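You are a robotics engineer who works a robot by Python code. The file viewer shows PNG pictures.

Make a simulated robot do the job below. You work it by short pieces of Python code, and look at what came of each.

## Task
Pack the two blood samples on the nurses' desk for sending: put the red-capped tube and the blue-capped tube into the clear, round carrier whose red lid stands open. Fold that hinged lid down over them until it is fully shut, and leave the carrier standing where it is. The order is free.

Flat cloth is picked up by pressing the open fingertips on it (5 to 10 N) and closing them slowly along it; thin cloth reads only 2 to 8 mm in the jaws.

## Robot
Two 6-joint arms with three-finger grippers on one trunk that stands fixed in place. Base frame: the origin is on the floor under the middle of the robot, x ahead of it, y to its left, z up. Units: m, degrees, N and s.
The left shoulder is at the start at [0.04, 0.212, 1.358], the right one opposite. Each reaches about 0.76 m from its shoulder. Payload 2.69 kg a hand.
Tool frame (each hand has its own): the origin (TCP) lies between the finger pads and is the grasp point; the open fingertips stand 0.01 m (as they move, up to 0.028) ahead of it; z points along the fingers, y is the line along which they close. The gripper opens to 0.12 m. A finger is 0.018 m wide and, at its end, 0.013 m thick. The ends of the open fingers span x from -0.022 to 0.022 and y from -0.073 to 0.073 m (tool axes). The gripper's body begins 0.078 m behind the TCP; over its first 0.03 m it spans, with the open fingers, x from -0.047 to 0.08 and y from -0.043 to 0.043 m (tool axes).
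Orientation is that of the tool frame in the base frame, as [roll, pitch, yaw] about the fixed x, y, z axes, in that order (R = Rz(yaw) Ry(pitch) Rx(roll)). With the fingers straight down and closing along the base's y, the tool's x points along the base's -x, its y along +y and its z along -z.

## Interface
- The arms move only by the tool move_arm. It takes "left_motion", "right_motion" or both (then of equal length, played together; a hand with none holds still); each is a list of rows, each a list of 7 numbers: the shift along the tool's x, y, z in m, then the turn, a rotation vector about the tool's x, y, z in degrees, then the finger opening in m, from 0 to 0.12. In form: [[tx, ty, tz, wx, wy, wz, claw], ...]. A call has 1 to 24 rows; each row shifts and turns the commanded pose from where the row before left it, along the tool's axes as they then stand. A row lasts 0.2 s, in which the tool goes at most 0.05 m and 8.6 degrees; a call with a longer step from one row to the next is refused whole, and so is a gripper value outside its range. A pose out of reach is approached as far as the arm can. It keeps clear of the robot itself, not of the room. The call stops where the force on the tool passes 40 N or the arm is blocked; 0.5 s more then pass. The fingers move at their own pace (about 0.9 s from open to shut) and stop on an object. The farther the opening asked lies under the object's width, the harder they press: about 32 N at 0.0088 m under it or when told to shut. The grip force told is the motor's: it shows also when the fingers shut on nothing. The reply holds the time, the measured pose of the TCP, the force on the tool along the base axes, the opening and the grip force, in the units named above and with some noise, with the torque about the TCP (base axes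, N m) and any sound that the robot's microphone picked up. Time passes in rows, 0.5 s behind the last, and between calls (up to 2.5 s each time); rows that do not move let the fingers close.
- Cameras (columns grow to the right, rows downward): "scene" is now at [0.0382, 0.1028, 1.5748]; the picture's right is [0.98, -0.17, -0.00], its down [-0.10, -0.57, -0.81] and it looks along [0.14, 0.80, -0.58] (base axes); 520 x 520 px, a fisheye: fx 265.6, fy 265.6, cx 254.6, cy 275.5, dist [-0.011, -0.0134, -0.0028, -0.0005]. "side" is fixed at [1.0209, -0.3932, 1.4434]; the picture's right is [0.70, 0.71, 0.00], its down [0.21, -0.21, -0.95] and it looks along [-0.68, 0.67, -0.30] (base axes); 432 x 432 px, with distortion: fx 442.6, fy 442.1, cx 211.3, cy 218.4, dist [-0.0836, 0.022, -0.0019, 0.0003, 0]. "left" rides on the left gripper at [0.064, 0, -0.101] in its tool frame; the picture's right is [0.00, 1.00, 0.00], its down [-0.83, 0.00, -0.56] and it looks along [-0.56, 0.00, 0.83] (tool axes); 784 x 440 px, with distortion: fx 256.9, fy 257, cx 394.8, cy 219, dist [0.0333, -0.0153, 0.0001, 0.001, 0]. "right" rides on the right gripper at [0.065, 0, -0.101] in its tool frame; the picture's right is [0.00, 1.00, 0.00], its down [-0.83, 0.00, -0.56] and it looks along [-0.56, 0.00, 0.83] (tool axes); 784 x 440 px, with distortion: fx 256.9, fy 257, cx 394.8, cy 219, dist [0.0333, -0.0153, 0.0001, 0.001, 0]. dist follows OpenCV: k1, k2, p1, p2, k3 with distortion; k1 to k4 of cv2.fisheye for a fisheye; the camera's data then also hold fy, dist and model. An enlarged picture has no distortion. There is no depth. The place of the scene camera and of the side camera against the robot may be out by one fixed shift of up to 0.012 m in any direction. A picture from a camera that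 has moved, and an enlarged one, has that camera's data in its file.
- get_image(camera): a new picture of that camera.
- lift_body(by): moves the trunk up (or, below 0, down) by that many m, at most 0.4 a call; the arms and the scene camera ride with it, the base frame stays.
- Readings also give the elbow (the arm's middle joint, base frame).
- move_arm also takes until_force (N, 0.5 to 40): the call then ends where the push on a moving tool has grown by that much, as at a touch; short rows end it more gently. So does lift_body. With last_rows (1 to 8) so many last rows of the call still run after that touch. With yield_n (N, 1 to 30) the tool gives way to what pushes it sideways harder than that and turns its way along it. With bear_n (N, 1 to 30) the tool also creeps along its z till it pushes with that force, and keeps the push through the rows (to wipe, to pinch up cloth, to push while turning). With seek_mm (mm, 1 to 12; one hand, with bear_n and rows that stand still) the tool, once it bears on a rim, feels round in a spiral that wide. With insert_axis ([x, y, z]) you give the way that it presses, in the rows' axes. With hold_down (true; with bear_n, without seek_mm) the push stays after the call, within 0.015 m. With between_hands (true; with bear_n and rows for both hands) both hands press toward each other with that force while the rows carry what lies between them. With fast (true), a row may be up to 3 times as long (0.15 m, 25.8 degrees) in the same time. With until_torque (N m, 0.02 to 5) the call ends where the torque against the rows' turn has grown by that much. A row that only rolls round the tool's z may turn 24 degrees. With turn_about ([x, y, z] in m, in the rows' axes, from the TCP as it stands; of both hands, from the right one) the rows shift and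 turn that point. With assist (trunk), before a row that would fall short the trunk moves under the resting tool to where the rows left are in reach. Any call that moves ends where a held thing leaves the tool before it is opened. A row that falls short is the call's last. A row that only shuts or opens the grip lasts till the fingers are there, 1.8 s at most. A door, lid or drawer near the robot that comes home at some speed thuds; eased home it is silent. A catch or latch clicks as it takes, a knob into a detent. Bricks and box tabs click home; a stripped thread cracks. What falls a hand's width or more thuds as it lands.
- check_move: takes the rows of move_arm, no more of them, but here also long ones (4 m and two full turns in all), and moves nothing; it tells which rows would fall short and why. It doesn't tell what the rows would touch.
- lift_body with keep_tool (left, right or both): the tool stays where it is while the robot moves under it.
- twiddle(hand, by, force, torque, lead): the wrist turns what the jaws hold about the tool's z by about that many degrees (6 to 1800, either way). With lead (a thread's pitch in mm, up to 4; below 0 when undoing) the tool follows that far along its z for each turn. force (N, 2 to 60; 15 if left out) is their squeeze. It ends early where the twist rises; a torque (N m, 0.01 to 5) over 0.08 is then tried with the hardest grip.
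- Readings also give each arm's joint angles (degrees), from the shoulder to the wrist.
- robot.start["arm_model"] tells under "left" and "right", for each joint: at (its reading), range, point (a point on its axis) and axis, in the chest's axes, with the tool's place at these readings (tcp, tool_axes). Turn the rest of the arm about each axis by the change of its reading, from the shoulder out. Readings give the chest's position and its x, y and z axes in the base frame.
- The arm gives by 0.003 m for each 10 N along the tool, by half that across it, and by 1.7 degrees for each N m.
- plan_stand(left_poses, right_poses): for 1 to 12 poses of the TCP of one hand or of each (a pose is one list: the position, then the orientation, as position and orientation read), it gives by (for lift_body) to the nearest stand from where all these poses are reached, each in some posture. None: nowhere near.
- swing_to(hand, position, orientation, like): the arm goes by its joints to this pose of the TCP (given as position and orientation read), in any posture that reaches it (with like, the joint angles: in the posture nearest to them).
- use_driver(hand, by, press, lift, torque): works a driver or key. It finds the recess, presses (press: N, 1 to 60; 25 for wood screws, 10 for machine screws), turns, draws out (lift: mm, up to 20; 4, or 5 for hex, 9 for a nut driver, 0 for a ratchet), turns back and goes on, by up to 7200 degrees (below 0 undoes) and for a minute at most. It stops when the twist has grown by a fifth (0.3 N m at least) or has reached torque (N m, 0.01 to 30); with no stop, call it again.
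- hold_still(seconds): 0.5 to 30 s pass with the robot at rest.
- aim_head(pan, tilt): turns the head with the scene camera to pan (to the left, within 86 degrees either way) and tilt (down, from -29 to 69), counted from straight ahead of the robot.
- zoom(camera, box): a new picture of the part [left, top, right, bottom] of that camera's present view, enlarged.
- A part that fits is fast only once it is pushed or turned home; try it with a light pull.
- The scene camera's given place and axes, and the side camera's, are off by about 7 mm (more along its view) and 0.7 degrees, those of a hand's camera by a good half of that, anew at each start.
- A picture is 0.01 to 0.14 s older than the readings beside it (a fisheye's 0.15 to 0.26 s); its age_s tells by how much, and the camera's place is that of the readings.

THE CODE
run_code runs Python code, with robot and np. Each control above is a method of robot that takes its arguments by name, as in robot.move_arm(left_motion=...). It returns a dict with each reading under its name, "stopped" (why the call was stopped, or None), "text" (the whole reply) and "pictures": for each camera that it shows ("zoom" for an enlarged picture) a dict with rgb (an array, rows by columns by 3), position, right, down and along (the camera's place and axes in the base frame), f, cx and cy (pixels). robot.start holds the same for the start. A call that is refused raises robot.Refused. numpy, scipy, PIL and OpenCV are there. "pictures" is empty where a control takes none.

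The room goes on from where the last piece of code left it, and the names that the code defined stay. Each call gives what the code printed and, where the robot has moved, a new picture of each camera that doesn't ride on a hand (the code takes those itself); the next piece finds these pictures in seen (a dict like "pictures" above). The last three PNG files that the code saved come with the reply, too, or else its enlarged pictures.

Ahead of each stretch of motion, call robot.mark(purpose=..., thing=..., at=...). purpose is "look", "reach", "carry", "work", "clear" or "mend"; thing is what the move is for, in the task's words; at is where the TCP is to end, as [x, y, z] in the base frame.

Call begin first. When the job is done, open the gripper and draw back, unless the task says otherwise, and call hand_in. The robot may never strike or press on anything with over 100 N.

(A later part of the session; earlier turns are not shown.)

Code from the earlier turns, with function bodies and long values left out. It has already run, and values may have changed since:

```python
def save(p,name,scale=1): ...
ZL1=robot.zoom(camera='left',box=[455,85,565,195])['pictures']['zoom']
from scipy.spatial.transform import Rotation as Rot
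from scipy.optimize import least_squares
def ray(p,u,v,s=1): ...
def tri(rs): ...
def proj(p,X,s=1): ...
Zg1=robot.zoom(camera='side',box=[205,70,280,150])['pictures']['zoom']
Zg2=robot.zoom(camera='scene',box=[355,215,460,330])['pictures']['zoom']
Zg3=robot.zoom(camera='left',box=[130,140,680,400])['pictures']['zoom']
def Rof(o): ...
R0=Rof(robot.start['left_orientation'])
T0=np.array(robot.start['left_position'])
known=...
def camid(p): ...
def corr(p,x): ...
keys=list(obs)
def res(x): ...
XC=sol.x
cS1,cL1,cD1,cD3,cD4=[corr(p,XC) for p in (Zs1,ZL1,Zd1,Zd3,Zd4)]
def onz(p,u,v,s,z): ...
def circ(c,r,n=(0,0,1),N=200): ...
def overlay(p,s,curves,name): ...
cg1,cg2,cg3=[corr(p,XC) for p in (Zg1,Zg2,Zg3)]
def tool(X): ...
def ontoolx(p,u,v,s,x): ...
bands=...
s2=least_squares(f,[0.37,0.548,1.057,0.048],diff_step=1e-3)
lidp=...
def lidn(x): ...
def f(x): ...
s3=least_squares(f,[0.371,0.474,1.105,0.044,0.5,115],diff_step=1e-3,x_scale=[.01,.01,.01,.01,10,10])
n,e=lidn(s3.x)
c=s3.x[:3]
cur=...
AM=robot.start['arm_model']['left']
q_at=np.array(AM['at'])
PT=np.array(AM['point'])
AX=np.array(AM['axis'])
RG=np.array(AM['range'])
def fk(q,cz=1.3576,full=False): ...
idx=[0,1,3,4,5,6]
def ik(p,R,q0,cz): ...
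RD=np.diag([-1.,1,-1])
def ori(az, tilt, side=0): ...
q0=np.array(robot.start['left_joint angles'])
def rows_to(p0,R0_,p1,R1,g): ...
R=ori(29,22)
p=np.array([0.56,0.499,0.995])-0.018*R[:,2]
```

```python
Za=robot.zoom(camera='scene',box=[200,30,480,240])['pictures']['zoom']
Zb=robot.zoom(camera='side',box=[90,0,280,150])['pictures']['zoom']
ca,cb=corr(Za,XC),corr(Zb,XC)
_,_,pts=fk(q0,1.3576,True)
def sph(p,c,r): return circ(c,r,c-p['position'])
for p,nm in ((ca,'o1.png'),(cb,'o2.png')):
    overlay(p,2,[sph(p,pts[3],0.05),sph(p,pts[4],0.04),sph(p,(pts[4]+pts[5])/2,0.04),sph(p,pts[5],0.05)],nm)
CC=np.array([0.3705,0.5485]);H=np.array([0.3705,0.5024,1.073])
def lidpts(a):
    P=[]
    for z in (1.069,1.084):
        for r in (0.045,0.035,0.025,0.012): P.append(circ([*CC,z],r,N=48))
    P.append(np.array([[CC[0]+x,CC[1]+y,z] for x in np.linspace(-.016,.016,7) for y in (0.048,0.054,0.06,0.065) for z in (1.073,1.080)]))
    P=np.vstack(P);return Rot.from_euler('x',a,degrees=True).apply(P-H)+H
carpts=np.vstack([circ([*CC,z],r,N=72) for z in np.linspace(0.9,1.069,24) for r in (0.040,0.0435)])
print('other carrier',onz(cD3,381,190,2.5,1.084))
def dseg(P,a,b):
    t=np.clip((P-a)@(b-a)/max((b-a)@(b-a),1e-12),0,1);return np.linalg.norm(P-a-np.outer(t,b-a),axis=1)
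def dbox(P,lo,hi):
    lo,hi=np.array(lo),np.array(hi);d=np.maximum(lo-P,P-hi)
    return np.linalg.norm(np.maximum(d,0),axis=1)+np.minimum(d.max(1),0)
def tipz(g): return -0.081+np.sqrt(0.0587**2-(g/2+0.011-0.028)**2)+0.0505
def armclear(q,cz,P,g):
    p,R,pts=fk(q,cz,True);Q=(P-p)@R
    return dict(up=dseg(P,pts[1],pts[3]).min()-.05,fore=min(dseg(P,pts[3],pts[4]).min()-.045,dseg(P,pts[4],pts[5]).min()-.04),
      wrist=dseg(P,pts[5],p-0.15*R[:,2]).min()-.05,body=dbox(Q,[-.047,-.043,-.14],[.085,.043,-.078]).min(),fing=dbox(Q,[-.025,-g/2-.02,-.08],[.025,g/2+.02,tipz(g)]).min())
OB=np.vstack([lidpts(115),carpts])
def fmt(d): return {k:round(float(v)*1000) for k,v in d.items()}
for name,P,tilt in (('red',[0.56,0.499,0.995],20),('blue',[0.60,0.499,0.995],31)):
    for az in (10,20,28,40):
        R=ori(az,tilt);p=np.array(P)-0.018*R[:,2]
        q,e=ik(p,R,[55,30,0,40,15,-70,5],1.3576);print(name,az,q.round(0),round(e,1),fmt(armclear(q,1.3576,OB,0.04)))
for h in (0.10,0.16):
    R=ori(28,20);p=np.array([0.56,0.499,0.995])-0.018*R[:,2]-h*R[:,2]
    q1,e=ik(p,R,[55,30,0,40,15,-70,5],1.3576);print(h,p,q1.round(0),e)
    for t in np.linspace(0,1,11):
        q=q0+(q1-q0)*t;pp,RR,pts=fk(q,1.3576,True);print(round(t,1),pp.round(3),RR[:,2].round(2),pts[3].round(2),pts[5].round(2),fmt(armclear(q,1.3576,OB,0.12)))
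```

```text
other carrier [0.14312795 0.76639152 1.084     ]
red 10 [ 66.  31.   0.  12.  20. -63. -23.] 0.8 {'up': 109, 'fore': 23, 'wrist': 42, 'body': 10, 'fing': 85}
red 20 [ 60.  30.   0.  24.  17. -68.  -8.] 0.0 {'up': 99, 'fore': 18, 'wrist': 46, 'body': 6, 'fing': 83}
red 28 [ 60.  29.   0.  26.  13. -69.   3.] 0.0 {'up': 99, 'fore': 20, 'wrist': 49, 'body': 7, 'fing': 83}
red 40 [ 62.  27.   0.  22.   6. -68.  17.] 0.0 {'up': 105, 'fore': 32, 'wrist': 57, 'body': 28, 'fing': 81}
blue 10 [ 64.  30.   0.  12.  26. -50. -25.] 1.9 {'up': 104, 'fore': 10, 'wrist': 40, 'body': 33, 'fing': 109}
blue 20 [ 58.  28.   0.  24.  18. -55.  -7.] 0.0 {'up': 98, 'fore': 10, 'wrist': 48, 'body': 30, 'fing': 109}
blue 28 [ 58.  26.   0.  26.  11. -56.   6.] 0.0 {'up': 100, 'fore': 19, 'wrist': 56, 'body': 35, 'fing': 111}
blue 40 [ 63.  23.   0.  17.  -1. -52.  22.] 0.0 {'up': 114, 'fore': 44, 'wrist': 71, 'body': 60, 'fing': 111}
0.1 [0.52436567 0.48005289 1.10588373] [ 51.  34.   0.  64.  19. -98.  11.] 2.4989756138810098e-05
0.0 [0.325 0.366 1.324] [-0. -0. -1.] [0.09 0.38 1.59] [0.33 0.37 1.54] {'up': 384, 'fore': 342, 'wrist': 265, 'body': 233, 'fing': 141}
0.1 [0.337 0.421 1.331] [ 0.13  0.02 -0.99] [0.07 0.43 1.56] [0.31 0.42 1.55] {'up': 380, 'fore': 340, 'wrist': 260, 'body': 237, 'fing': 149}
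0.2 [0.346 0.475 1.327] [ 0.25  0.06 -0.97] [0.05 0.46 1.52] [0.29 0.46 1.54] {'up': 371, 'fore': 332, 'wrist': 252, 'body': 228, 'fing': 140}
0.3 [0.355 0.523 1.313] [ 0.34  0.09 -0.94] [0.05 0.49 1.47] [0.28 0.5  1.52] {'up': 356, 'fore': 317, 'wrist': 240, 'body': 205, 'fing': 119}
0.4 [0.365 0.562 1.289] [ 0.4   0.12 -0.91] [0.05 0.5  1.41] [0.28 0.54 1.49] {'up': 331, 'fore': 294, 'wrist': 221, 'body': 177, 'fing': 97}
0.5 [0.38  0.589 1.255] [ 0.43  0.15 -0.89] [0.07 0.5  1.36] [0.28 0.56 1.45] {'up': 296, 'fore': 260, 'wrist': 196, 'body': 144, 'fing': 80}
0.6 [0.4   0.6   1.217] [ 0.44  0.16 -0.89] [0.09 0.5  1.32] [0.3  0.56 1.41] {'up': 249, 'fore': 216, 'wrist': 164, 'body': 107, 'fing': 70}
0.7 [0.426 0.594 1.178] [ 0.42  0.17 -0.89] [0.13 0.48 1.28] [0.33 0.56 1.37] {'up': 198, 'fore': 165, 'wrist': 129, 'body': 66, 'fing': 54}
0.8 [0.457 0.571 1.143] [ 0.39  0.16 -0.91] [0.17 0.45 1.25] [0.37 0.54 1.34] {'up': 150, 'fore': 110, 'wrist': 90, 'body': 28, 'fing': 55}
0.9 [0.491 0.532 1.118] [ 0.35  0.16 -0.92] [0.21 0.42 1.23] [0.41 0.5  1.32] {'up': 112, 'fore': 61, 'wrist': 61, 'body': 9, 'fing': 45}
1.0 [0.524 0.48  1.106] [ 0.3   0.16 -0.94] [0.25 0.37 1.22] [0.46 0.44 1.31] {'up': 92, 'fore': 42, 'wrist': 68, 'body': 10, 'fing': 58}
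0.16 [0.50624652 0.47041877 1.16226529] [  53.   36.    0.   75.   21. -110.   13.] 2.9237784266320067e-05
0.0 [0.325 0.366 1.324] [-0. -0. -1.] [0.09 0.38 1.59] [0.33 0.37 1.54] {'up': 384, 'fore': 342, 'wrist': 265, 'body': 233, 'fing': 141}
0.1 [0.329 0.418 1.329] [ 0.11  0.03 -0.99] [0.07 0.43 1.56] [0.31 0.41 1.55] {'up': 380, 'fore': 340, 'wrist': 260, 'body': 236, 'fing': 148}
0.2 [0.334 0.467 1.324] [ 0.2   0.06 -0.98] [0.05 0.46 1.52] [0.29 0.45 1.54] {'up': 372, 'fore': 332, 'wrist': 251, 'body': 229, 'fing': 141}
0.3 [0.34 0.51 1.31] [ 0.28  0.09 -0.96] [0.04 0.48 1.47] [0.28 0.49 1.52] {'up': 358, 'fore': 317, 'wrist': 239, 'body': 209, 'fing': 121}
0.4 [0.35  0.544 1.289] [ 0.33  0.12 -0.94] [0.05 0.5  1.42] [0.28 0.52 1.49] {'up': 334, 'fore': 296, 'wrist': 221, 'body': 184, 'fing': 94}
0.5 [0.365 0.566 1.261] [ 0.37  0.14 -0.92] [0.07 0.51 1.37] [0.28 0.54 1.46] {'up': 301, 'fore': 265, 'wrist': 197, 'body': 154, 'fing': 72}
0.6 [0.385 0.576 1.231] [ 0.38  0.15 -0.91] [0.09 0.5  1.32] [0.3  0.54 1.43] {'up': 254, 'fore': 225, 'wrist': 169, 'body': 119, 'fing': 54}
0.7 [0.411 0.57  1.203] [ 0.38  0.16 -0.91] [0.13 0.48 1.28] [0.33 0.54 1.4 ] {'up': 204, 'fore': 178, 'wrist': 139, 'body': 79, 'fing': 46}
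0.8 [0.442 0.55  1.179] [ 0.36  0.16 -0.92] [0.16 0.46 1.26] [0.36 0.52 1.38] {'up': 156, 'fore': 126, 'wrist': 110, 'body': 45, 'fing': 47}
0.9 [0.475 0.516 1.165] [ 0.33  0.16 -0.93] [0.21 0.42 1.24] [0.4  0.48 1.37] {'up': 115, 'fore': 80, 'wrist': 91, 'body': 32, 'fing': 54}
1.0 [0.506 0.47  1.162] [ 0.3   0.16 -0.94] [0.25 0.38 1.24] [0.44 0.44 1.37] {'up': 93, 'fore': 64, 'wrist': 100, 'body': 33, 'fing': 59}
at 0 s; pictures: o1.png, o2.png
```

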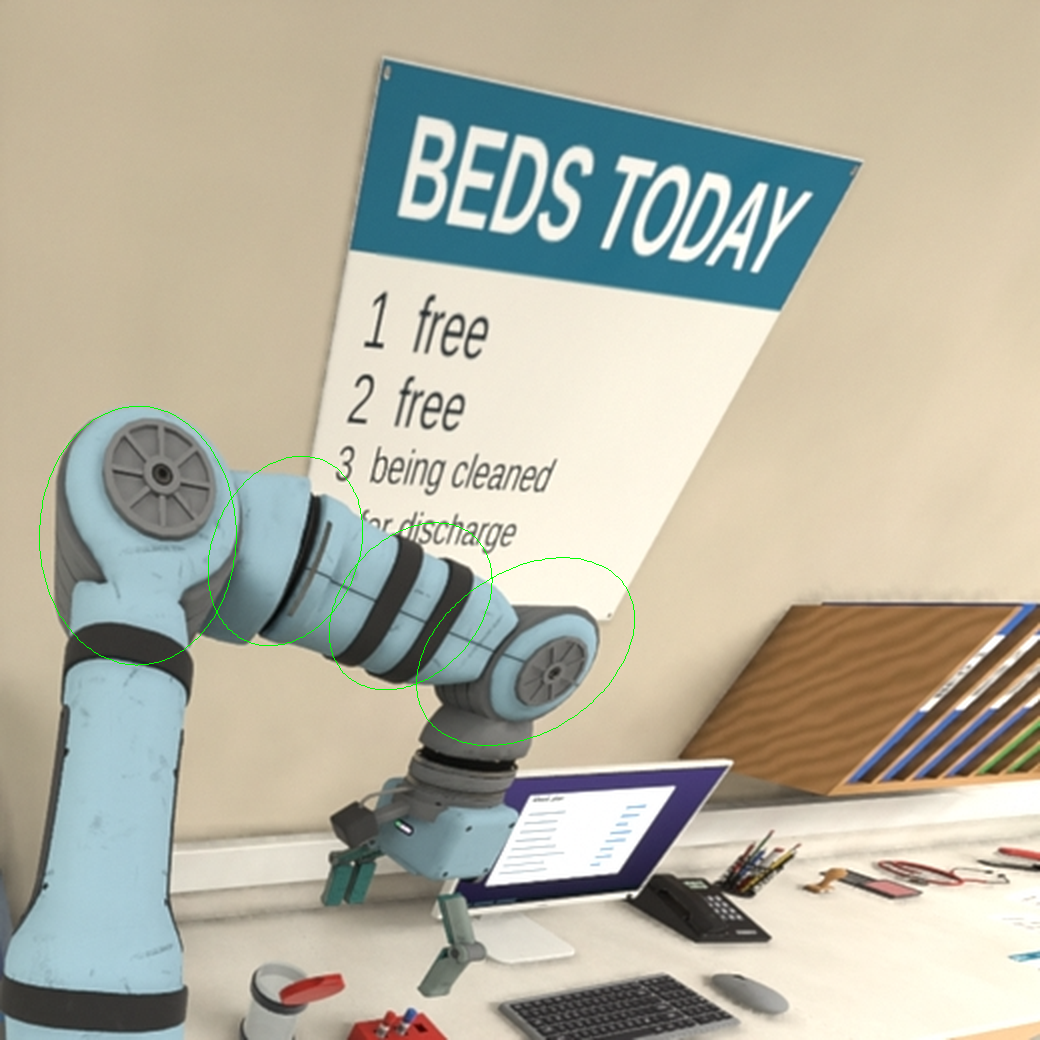

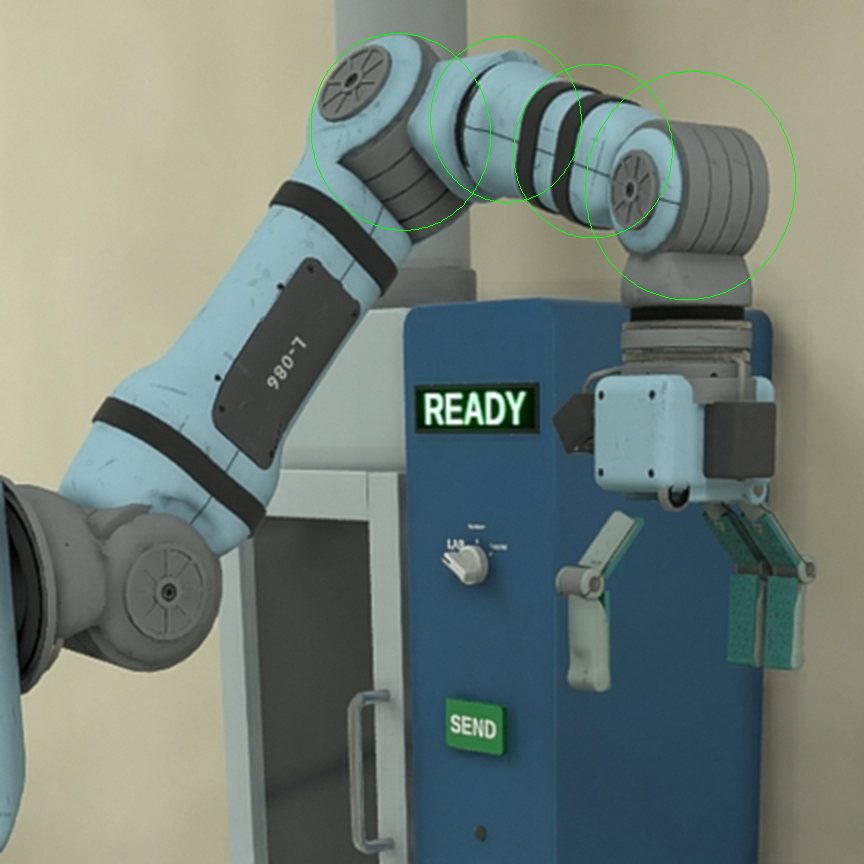

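```python
def gripdist(Q,g):
    body=np.minimum.reduce([dbox(Q,[-.027,-.043,-.136],[.027,.043,-.078]),dbox(Q,[-.047,-.019,-.145],[-.02,.019,-.087]),dbox(Q,[.02,-.015,-.145],[.088,.015,-.087])])
    tz=tipz(g);kz=tz-0.0505;ky=g/2+0.011
    d=[dbox(Q,[-.022,g/2,kz],[.022,g/2+.014,tz]),dbox(Q,[-.009,-g/2-.015,kz],[.009,-g/2,tz])]
    for s,hw,r in ((1,.0245,.0075),(-1,.011,.009)):
        dd=np.hypot(Q[:,1]-s*ky,Q[:,2]-kz)-r;dx=np.abs(Q[:,0])-hw
        d.append(np.hypot(np.maximum(dd,0),np.maximum(dx,0))+np.minimum(np.maximum(dd,dx),0))
        Q2=Q*[0,1,1];dd=dseg(Q2,np.array([0,s*ky,kz]),np.array([0,s*.029,-.081]))-0.0065;dx=np.abs(Q[:,0])-hw+.002
        d.append(np.hypot(np.maximum(dd,0),np.maximum(dx,0))+np.minimum(np.maximum(dd,dx),0))
    return body.min(),np.min(d)
def armclear(q,cz,P,g):
    p,R,pts=fk(q,cz,True);b,f_=gripdist((P-p)@R,g)
    return dict(up=dseg(P,pts[1],pts[3]).min()-.05,fore=min(dseg(P,pts[3],pts[4]).min()-.045,dseg(P,pts[4],pts[5]).min()-.036),
      wrist=dseg(P,pts[5],p-0.15*R[:,2]).min()-.043,body=b,fing=f_)
CZ=1.3576
Rpre=ori(36,22);ppre=np.array([0.545,0.488,1.14])
q1,e=ik(ppre,Rpre,[55,30,0,40,15,-70,5],CZ);print(q1.round(1),e)
for t in np.linspace(0.5,1,11):
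    q=q0+(q1-q0)*t;pp,RR,pts=fk(q,CZ,True);print(round(t,2),pp.round(3),fmt(armclear(q,CZ,OB,0.12)))
for name,P,tilts in (('red',[0.56,0.499,0.995],(18,19,20,21)),('blue',[0.60,0.499,0.995],(29,30,31))):
  for tilt in tilts:
    for az in (28,34):
        R=ori(az,tilt);p=np.array(P)-0.018*R[:,2]
        q,e=ik(p,R,[55,30,0,40,15,-70,5],CZ);print(name,tilt,az,q.round(0),round(e,1),fmt(armclear(q,CZ,OB,0.04)))
for cz in (1.32,1.29):
  for tilt in (26,27,28):
        R=ori(33,tilt);p=np.array([0.60,0.499,0.995])-0.018*R[:,2]
        q,e=ik(p,R,[55,30,0,40,15,-70,5],cz);print(cz,tilt,q.round(0),round(e,1),fmt(armclear(q,cz,OB,0.04)))
def rpy(R): return Rot.from_matrix(R).as_euler('xyz',degrees=True)
for P,t,az in (([0.56,0.499,0.995],20,33),([0.6,0.499,0.995],31,31)):
    R=ori(az,t);p=np.array(P)-0.018*R[:,2]
    print(robot.plan_stand(left_poses=[list(p)+list(rpy(R))]).get('text'))
```

```text
[ 59.1  30.7   0.   57.3  10.9 -97.8  15.5] 2.0383538446569227e-05
0.5 [0.383 0.614 1.271] {'up': 292, 'fore': 273, 'wrist': 221, 'body': 177, 'fing': 125}
0.55 [0.393 0.622 1.252] {'up': 267, 'fore': 250, 'wrist': 206, 'body': 160, 'fing': 125}
0.6 [0.405 0.626 1.232] {'up': 241, 'fore': 223, 'wrist': 190, 'body': 142, 'fing': 120}
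0.65 [0.419 0.624 1.212] {'up': 214, 'fore': 194, 'wrist': 173, 'body': 123, 'fing': 114}
0.7 [0.434 0.618 1.193] {'up': 188, 'fore': 165, 'wrist': 155, 'body': 102, 'fing': 109}
0.75 [0.452 0.606 1.176] {'up': 163, 'fore': 135, 'wrist': 136, 'body': 82, 'fing': 103}
0.8 [0.47  0.59  1.161] {'up': 139, 'fore': 106, 'wrist': 118, 'body': 62, 'fing': 87}
0.85 [0.489 0.57  1.15 ] {'up': 118, 'fore': 80, 'wrist': 103, 'body': 42, 'fing': 77}
0.9 [0.508 0.546 1.142] {'up': 102, 'fore': 61, 'wrist': 96, 'body': 38, 'fing': 72}
0.95 [0.527 0.518 1.139] {'up': 94, 'fore': 56, 'wrist': 98, 'body': 40, 'fing': 77}
1.0 [0.545 0.488 1.14 ] {'up': 96, 'fore': 65, 'wrist': 112, 'body': 62, 'fing': 82}
red 18 28 [ 67.  28.   0.  12.  11. -63.   0.] 2.3 {'up': 113, 'fore': 39, 'wrist': 59, 'body': 27, 'fing': 84}
red 18 34 [ 67.  27.   0.  12.   8. -63.   8.] 2.5 {'up': 115, 'fore': 42, 'wrist': 62, 'body': 40, 'fing': 83}
red 19 28 [ 65.  28.   0.  17.  11. -65.   1.] 0.0 {'up': 108, 'fore': 34, 'wrist': 59, 'body': 27, 'fing': 85}
red 19 34 [ 66.  27.   0.  14.   8. -64.   8.] 0.0 {'up': 112, 'fore': 39, 'wrist': 62, 'body': 41, 'fing': 84}
red 20 28 [ 60.  29.   0.  26.  13. -69.   3.] 0.0 {'up': 99, 'fore': 24, 'wrist': 56, 'body': 27, 'fing': 84}
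red 20 34 [ 60.  28.   0.  25.  10. -69.  10.] 0.0 {'up': 101, 'fore': 29, 'wrist': 60, 'body': 41, 'fing': 83}
red 21 28 [ 57.  29.   0.  31.  14. -70.   4.] 0.0 {'up': 96, 'fore': 19, 'wrist': 54, 'body': 27, 'fing': 83}
red 21 34 [ 57.  28.   0.  30.  11. -70.  11.] 0.0 {'up': 97, 'fore': 24, 'wrist': 58, 'body': 41, 'fing': 82}
blue 29 28 [ 65.  26.   0.  12.   9. -51.   3.] 1.3 {'up': 113, 'fore': 36, 'wrist': 68, 'body': 54, 'fing': 111}
blue 29 34 [ 66.  25.   0.  12.   4. -51.  12.] 2.1 {'up': 115, 'fore': 43, 'wrist': 73, 'body': 69, 'fing': 111}
blue 30 28 [ 61.  26.   0.  20.  10. -54.   4.] 0.0 {'up': 105, 'fore': 29, 'wrist': 66, 'body': 55, 'fing': 112}
blue 30 34 [ 64.  25.   0.  15.   4. -52.  13.] 0.0 {'up': 112, 'fore': 40, 'wrist': 73, 'body': 70, 'fing': 112}
blue 31 28 [ 58.  26.   0.  26.  11. -56.   6.] 0.0 {'up': 100, 'fore': 23, 'wrist': 63, 'body': 55, 'fing': 111}
blue 31 34 [ 59.  25.   0.  24.   5. -55.  14.] 0.0 {'up': 104, 'fore': 34, 'wrist': 70, 'body': 70, 'fing': 111}
1.32 26 [ 71.  25.   0.  12.   4. -59.   9.] 1.7 {'up': 102, 'fore': 41, 'wrist': 80, 'body': 65, 'fing': 114}
1.32 27 [ 67.  26.   0.  19.   5. -61.  10.] 0.0 {'up': 95, 'fore': 35, 'wrist': 79, 'body': 66, 'fing': 115}
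1.32 28 [ 63.  26.   0.  26.   6. -64.  11.] 0.0 {'up': 90, 'fore': 29, 'wrist': 77, 'body': 66, 'fing': 113}
1.29 26 [ 68.  26.   0.  24.   5. -69.  10.] 0.0 {'up': 82, 'fore': 28, 'wrist': 82, 'body': 66, 'fing': 116}
1.29 27 [ 65.  26.   0.  30.   6. -71.  11.] 0.0 {'up': 80, 'fore': 24, 'wrist': 79, 'body': 66, 'fing': 115}
1.29 28 [ 63.  27.   0.  34.   7. -72.  11.] 0.0 {'up': 79, 'fore': 22, 'wrist': 77, 'body': 66, 'fing': 113}
by: None
by: None
at 0 s; pictures: scene, side
```

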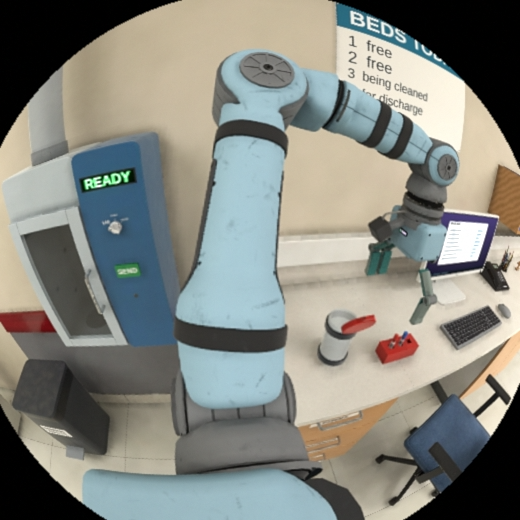

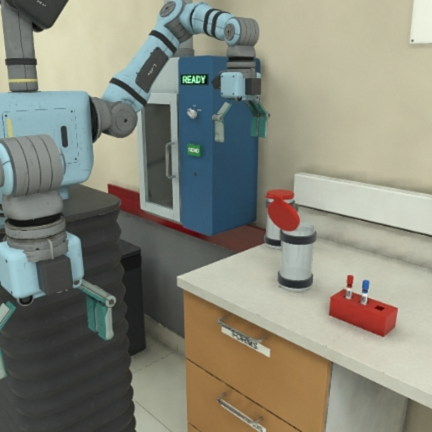

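```python
for P,ts,az in (([0.56,0.499,0.995],(20,22,24,26,28,30,35),30),([0.6,0.499,0.995],(31,33,35,37,40,45,50),28)):
  for t in ts:
    R=ori(az,t);p=np.array(P)-0.018*R[:,2]
    r=robot.plan_stand(left_poses=[[float(a) for a in list(p)+list(rpy(R))]]);by=r.get('by')
    print(P,t,r['text'],None if by is None else ik(p,R,[55,30,0,40,15,-70,5],CZ+by)[0].round(0))
for P,t,az in (([0.56,0.499,0.995],20,30),([0.56,0.499,0.995],19,30),([0.6,0.499,0.995],31,28),([0.6,0.499,0.995],29,28),([0.6,0.499,0.995],27,28)):
    R=ori(az,t);p=np.array(P)-0.018*R[:,2]
    print(t,robot.check_move(left_motion=[rows_to(T0,R0,p,R,0.04)])['text'])
```

```text
[0.56, 0.499, 0.995] 20 by: None None
[0.56, 0.499, 0.995] 22 by: -0.1 [ 59.  31.   0.  50.  13. -90.   8.]
[0.56, 0.499, 0.995] 24 by: -0.1 [ 56.  32.   0.  54.  14. -90.  10.]
[0.56, 0.499, 0.995] 26 by: -0.1 [ 53.  32.   0.  58.  15. -89.  11.]
[0.56, 0.499, 0.995] 28 by: -0.1 [ 51.  33.   0.  62.  16. -89.  12.]
[0.56, 0.499, 0.995] 30 by: -0.1 [ 49.  33.   0.  65.  16. -88.  14.]
[0.56, 0.499, 0.995] 35 by: -0.1 [ 43.  34.   0.  73.  17. -85.  17.]
[0.6, 0.499, 0.995] 31 by: None None
[0.6, 0.499, 0.995] 33 by: -0.1 [ 56.  29.   0.  52.  12. -78.   9.]
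[0.6, 0.499, 0.995] 35 by: -0.1 [ 53.  30.   0.  55.  12. -77.  10.]
[0.6, 0.499, 0.995] 37 by: -0.2 [ 63.  31.   0.  61.  11. -89.   8.]
[0.6, 0.499, 0.995] 40 by: -0.2 [ 59.  31.   0.  66.  11. -88.  10.]
[0.6, 0.499, 0.995] 45 by: -0.2 [ 54.  32.   0.  73.  12. -85.  13.]
[0.6, 0.499, 0.995] 50 by: -0.2 [ 49.  33.   0.  79.  12. -81.  16.]
20 left hand would fall short: row 1 (row 1: joint 1, 2 at its end (1 is at the shoulder); short by 0.08 m and 7.0 degrees; another posture of the arm reaches the last pose; with assist the robot looks for a place from which the rows are in reach)
19 left hand would fall short: row 1 (row 1: joint 1, 2 at its end (1 is at the shoulder); short by 0.085 m and 8.0 degrees; another posture of the arm reaches the last pose; with assist the robot looks for a place from which the rows are in reach)
31 left hand would fall short: row 1 (row 1: joint 2 at its end (1 is at the shoulder); short by 0.112 m and 11.0 degrees; another posture of the arm reaches the last pose; with assist the robot looks for a place from which the rows are in reach)
29 left hand would fall short: row 1 (row 1: joint 2 at its end (1 is at the shoulder); short by 0.119 m and 11.0 degrees; another posture of the arm reaches the last pose; with assist the robot looks for a place from which the rows are in reach)
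27 left hand would fall short: row 1 (row 1: joint 2 at its end (1 is at the shoulder); short by 0.128 m and 12.0 degrees; the last pose is in reach with the trunk moved by -0.05 m; with assist the robot looks for a place from which the rows are in reach)
at 0 s; pictures: scene, side
```

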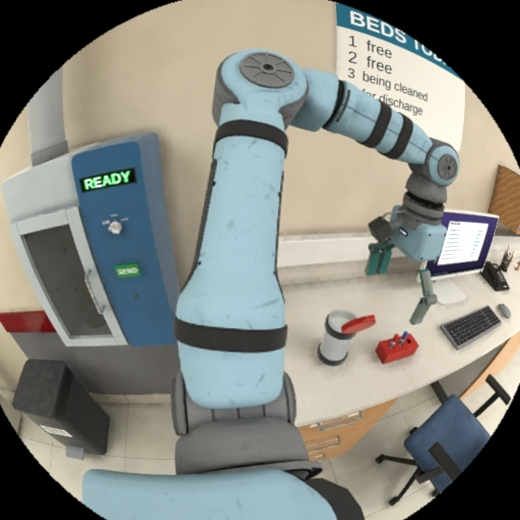

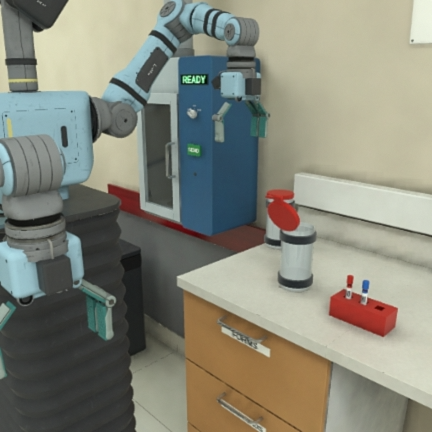

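```python
from scipy.optimize import minimize
wall=np.vstack([circ([*CC,z],0.040,N=90) for z in np.arange(1.069,0.90,-0.003)]+[circ([*CC,1.069],0.0435,N=90)])
LP=lidpts(115)
OB2=np.vstack([wall,LP])
def tube_tool(theta):
    # top and bottom of the tube in the tool frame
    d=ori(0,theta).T@np.array([0,0,-1.]);c=np.array([0,0,0.018]);return c-0.0085*d,c+0.0915*d
def clearances(p,R,tt,g,others=()):
    a,b=p+R@tt[0],p+R@tt[1];d=(b-a)/np.linalg.norm(b-a)
    bo,fi=gripdist((OB2-p)@R,g)
    return dict(body=bo,fing=fi,tube=dseg(OB2,a,b-0.005*d).min()-0.007),a,b
def best(theta,az,zb,g,x0=(0,0,3,0)):
    tt=tube_tool(theta)
    def pose(x):
        R=ori(az,x[2],x[3]);return np.array([CC[0]+x[0]/1000,CC[1]+x[1]/1000,zb-(R@tt[1])[2]]),R
    def f(x):
        p,R=pose(x);c,a,b=clearances(p,R,tt,g)
        v=np.array([c['body']-0.002,c['fing'],min(c['tube'],0.033-np.linalg.norm(b[:2]-CC))])*1000
        return np.log(np.exp(-2*v).sum())/2
    s=min((minimize(f,np.array(x0,float)+d,method='Nelder-Mead',options=dict(initial_simplex=np.array(x0,float)+d+np.vstack([np.zeros(4),3*np.eye(4)]),maxfev=250)) for d in ([0,0,0,0],[3,-2,5,0])),key=lambda s:s.fun)
    p,R=pose(s.x);c,a,b=clearances(p,R,tt,g);return s.x,p,R,c,a,b
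for theta in (20,27,30):
    for az in (0,-60):
        for zb in (0.906,0.925):
            x,p,R,c,a,b=best(theta,az,zb,0.023)
            print(theta,az,zb,x.round(1),p.round(4),fmt(c),((a[:2]-CC)*1000).round(),((b[:2]-CC)*1000).round(),ik(p,R,[30,55,0,60,45,-95,0],CZ)[0].round())
```

```text
20 0 0.906 [ 3.6 -5.4  3.3 -2.6] [0.3741 0.5431 1.0115] {'body': 5, 'fing': 2, 'tube': 10} [ 7. -6.] [-22. -10.] [ 28.  52.   0.  62.  49. -97. -22.]
20 0 0.925 [ 1.3 -2.3  3.1  1.8] [0.3718 0.5462 1.0305] {'body': 9, 'fing': 4, 'tube': 10} [ 5. -2.] [-24.   1.] [ 26.  54.   0.  69.  48. -99. -17.]
20 -60 0.906 [-1.8 -4.5  2.8 -0.5] [0.3687 0.544  1.0114] {'body': 6, 'fing': 3, 'tube': 11} [-0. -7.] [-16.  18.] [ 29.  52.   0.  60.  47. -99. -83.]
20 -60 0.925 [-1.  -2.4  3.8  2.6] [0.3695 0.5461 1.0307] {'body': 12, 'fing': 4, 'tube': 12} [ 1. -5.] [-9. 21.] [ 26.  56.   0.  66.  53. -98. -79.]
27 0 0.906 [ 6.1 -5.4  5.4 -3.1] [0.3766 0.5431 1.0089] {'body': 4, 'fing': 1, 'tube': 7} [11. -6.] [-26. -11.] [ 26.  53.   0.  63.  52. -94. -21.]
27 0 0.925 [ 3.  -2.4  6.   1.7] [0.3735 0.5461 1.0283] {'body': 7, 'fing': 4, 'tube': 7} [ 8. -2.] [-28.   1.] [ 22.  56.   0.  72.  52. -95. -15.]
27 -60 0.906 [-1.  -6.2  5.2 -0.7] [0.3695 0.5423 1.0089] {'body': 5, 'fing': 2, 'tube': 7} [  1. -10.] [-18.  21.] [ 30.  52.   0.  58.  49. -98. -84.]
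27 -60 0.925 [-0.7 -3.6  6.   1.8] [0.3698 0.5449 1.0283] {'body': 14, 'fing': 4, 'tube': 7} [ 2. -8.] [-13.  25.] [ 27.  56.   0.  64.  54. -98. -81.]
30 0 0.906 [ 7.3 -6.   6.5 -4.2] [0.3778 0.5425 1.0075] {'body': 4, 'fing': 1, 'tube': 5} [13. -7.] [-27. -14.] [ 26.  54.   0.  62.  54. -93. -22.]
30 0 0.925 [ 4.3 -3.5  7.5 -0.1] [0.3748 0.545  1.0274] {'body': 8, 'fing': 3, 'tube': 6} [10. -3.] [-28.  -4.] [ 21.  57.   0.  71.  55. -93. -16.]
30 -60 0.906 [-0.6 -7.4  6.5 -0.8] [0.3699 0.5411 1.0078] {'body': 5, 'fing': 2, 'tube': 6} [  2. -12.] [-19.  22.] [ 30.  52.   0.  57.  50. -98. -85.]
30 -60 0.925 [-0.9 -4.7  7.6  0.9] [0.3696 0.5438 1.0274] {'body': 15, 'fing': 3, 'tube': 6} [ 2. -9.] [-16.  24.] [ 28.  56.   0.  62.  55. -98. -82.]
at 0 s; pictures: none, as the robot has not moved
```

```python
def fl(a): return [float(x) for x in a]
def show(r):
    print({k:r[k] for k in ('stopped','time','left_position','left_orientation','left_wrist_force','left_wrist_torque','left_finger_gap','left_gripper_force','left_joint angles','chest position') if k in r})
    for l in r['text'].split('\n'):
        if not l.startswith(('left_','right_','time','trunk','chest','head')): print('  >',l)
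def pose(r): return np.array(r['left_position']),Rof(r['left_orientation'])
robot.mark(purpose='reach',thing='red-capped tube',at=[0.555,0.496,1.014])
r=robot.swing_to(hand='left',position=fl(ppre),orientation=fl(rpy(Rpre)),like=fl(q1));show(r)
L1=robot.get_image(camera='left')['pictures']['left'];save(L1,'L1.png',2)
```

```text
{'stopped': None, 'time': 3.1, 'left_position': [0.5451, 0.4888, 1.1396], 'left_orientation': [179.8, 22.0, -144.1], 'left_wrist_force': [-0.4, 0.5, 0.2], 'left_wrist_torque': [-0.02, -0.03, -0.02], 'left_finger_gap': 0.1201, 'left_gripper_force': 0.1, 'left_joint angles': [59.0, 30.7, 0.0, 57.4, 10.7, -97.9, 15.5], 'chest position': [0.0002, 0.0006, 1.3579]}
at 3 s; pictures: scene, side, L1.png
```

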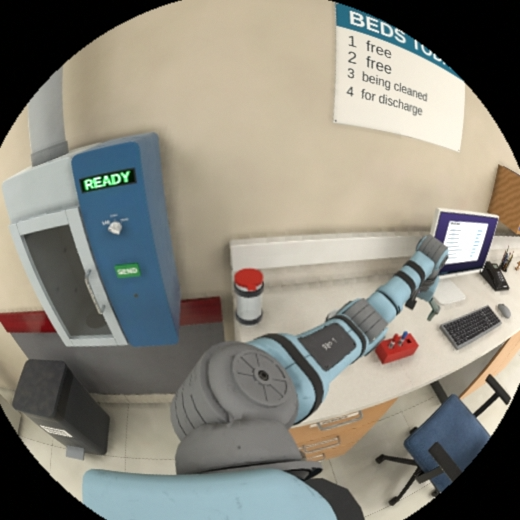

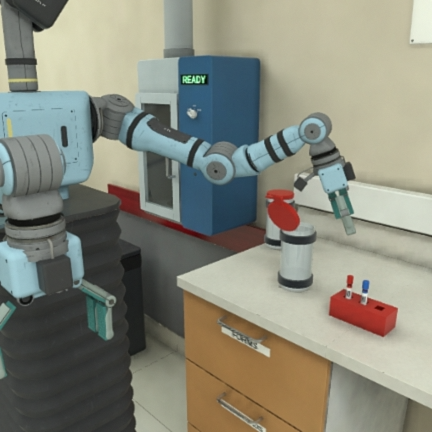

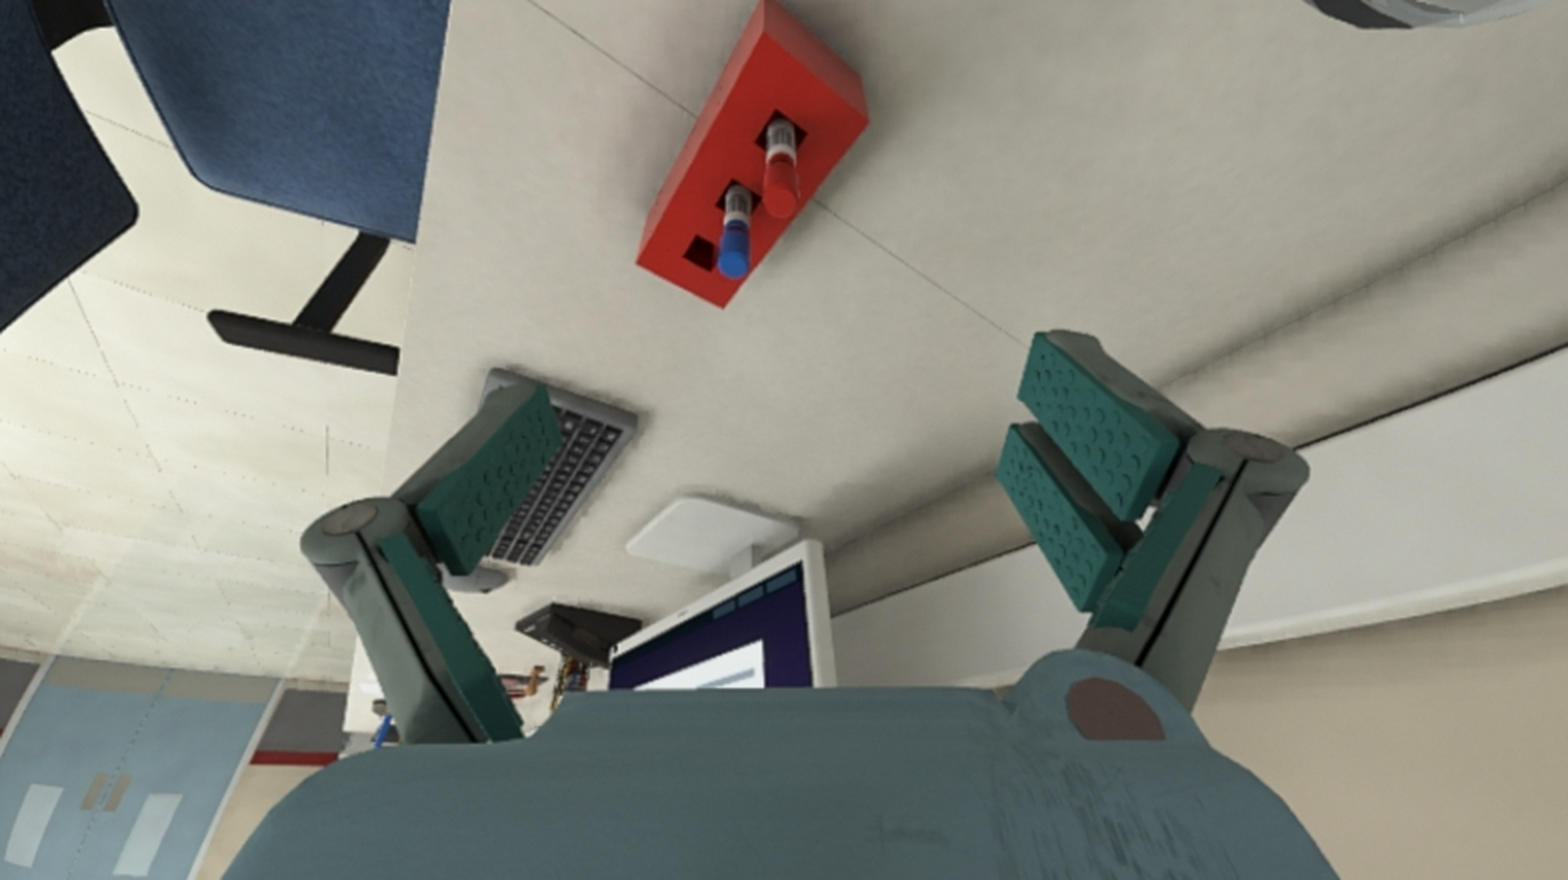

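```python
ZL3=robot.zoom(camera='left',box=[300,0,460,160])['pictures']['zoom']
c3=corr(ZL3,XC)
PTS={k:XC[18+3*j:21+3*j] for j,k in enumerate(keys)}
overlay(c3,2,[[PTS[k]] for k in keys if k!='tab']+[circ(PTS['red'],0.008),circ(PTS['blue'],0.008)],'o1.png')
for k in keys: print(k,proj(c3,PTS[k],2).round())
print(c3['f'],c3['position'])
```

```text
t-- [[805.  51.]]
t-+ [[1105.  312.]]
t+- [[437. 716.]]
t++ [[688. 844.]]
b-- [[807. -57.]]
b-+ [[1079.  185.]]
b+- [[471. 580.]]
red [[855. 530.]]
blue [[719. 715.]]
tab [[-3211.  4952.]]
726.3 [0.46124515 0.42848554 1.21037207]
at 3 s; pictures: o1.png
```

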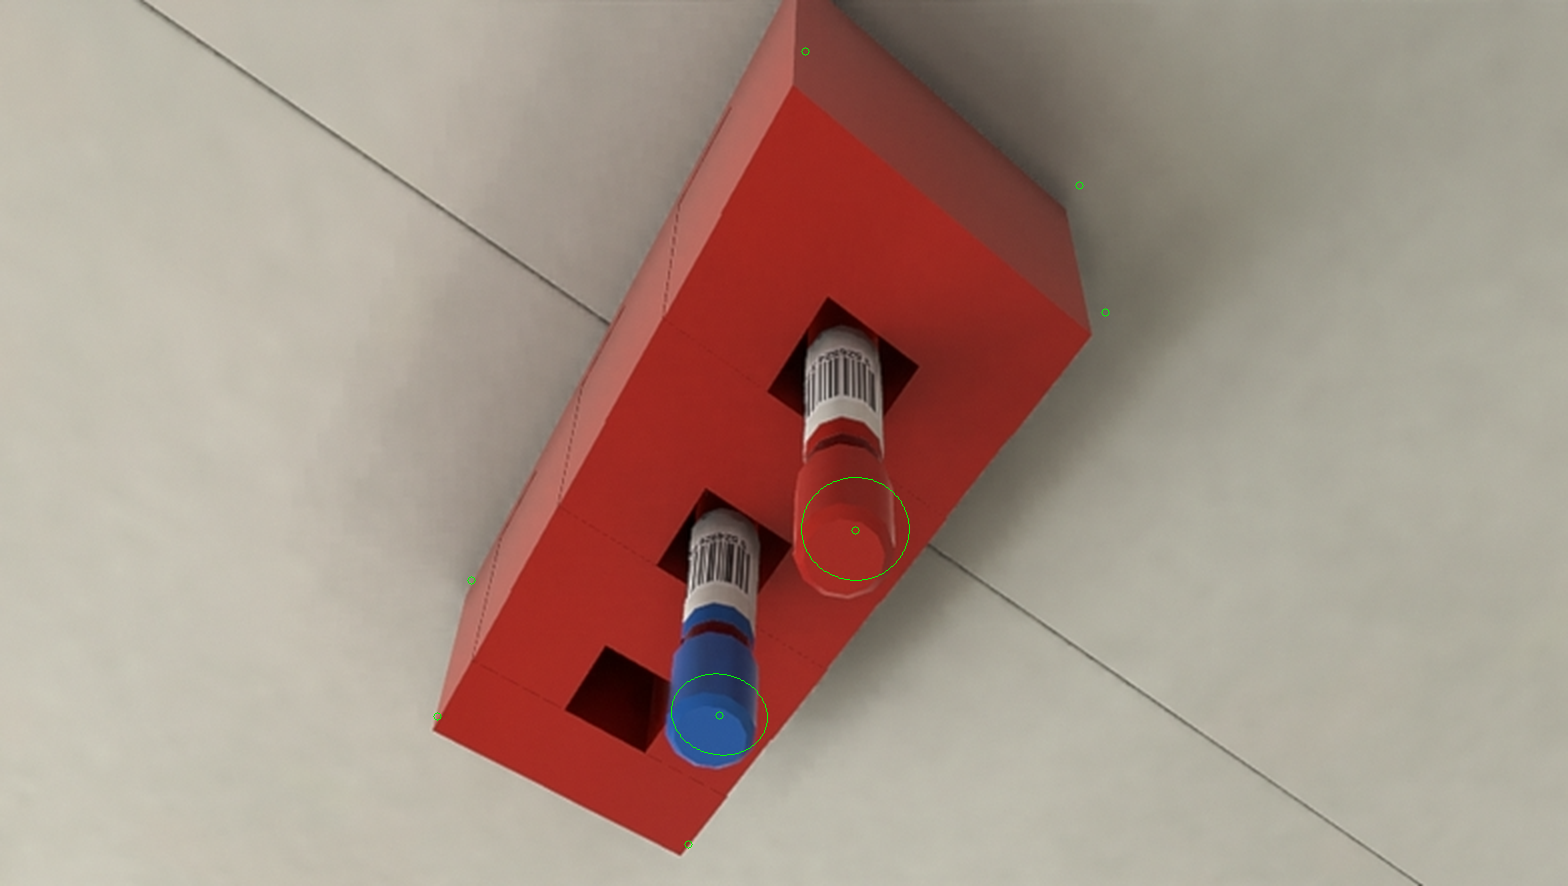

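```python
r1=robot.zoom(camera='side',box=[285,160,365,240]);Zg4=r1['pictures']['zoom']
r2=robot.zoom(camera='scene',box=[395,265,455,325]);Zg5=r2['pictures']['zoom']
print(r1.keys()); print(r1['text'])
p1,R1=pose(r)
cs=[[p1+R1@np.array(t)] for t,_ in known]
overlay(corr(Zg4,XC),2.5,cs,'o1.png');overlay(corr(Zg5,XC),2,cs,'o2.png')
for c in cs: print(proj(corr(Zg4,XC),np.array(c),2.5).round(),proj(corr(Zg5,XC),np.array(c),2).round())
print(Zg5['position'],Zg5['along'],Zg2['position'],Zg2['along'])
print(R1.T@(ZL3['position']-p1),R1.T@ZL3['along'],R1.T@ZL3['right']);print(R0.T@(ZL1['position']-T0),R0.T@ZL1['along'],R0.T@ZL1['right'])
```

```text
dict_keys(['stopped', 'text', '5.30 times; it has an f, cx and cy of its own', 'pictures'])
5.30 times; it has an f, cx and cy of its own
[[853. 998.]] [[509. 797.]]
[[966. 964.]] [[541. 737.]]
[[704. 799.]] [[-70. 579.]]
[[803. 768.]] [[-35. 527.]]
[[847. 754.]] [[-21. 504.]]
[[948. 722.]] [[ 13. 453.]]
[0.0381 0.1029 1.5751] [ 0.14    0.8006 -0.5826] [0.0382 0.1028 1.5748] [ 0.14    0.8007 -0.5825]
[ 0.06262515 -0.00109346 -0.10188261] [-0.5566544  -0.00257538  0.83081987] [-4.96539153e-03  9.99944835e-01 -1.11774089e-04]
[ 0.06268063 -0.00017137 -0.10339062] [-0.55624711 -0.00141788  0.83103417] [-0.00544479  0.99998996 -0.00205482]
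at 3 s; pictures: o1.png, o2.png
```

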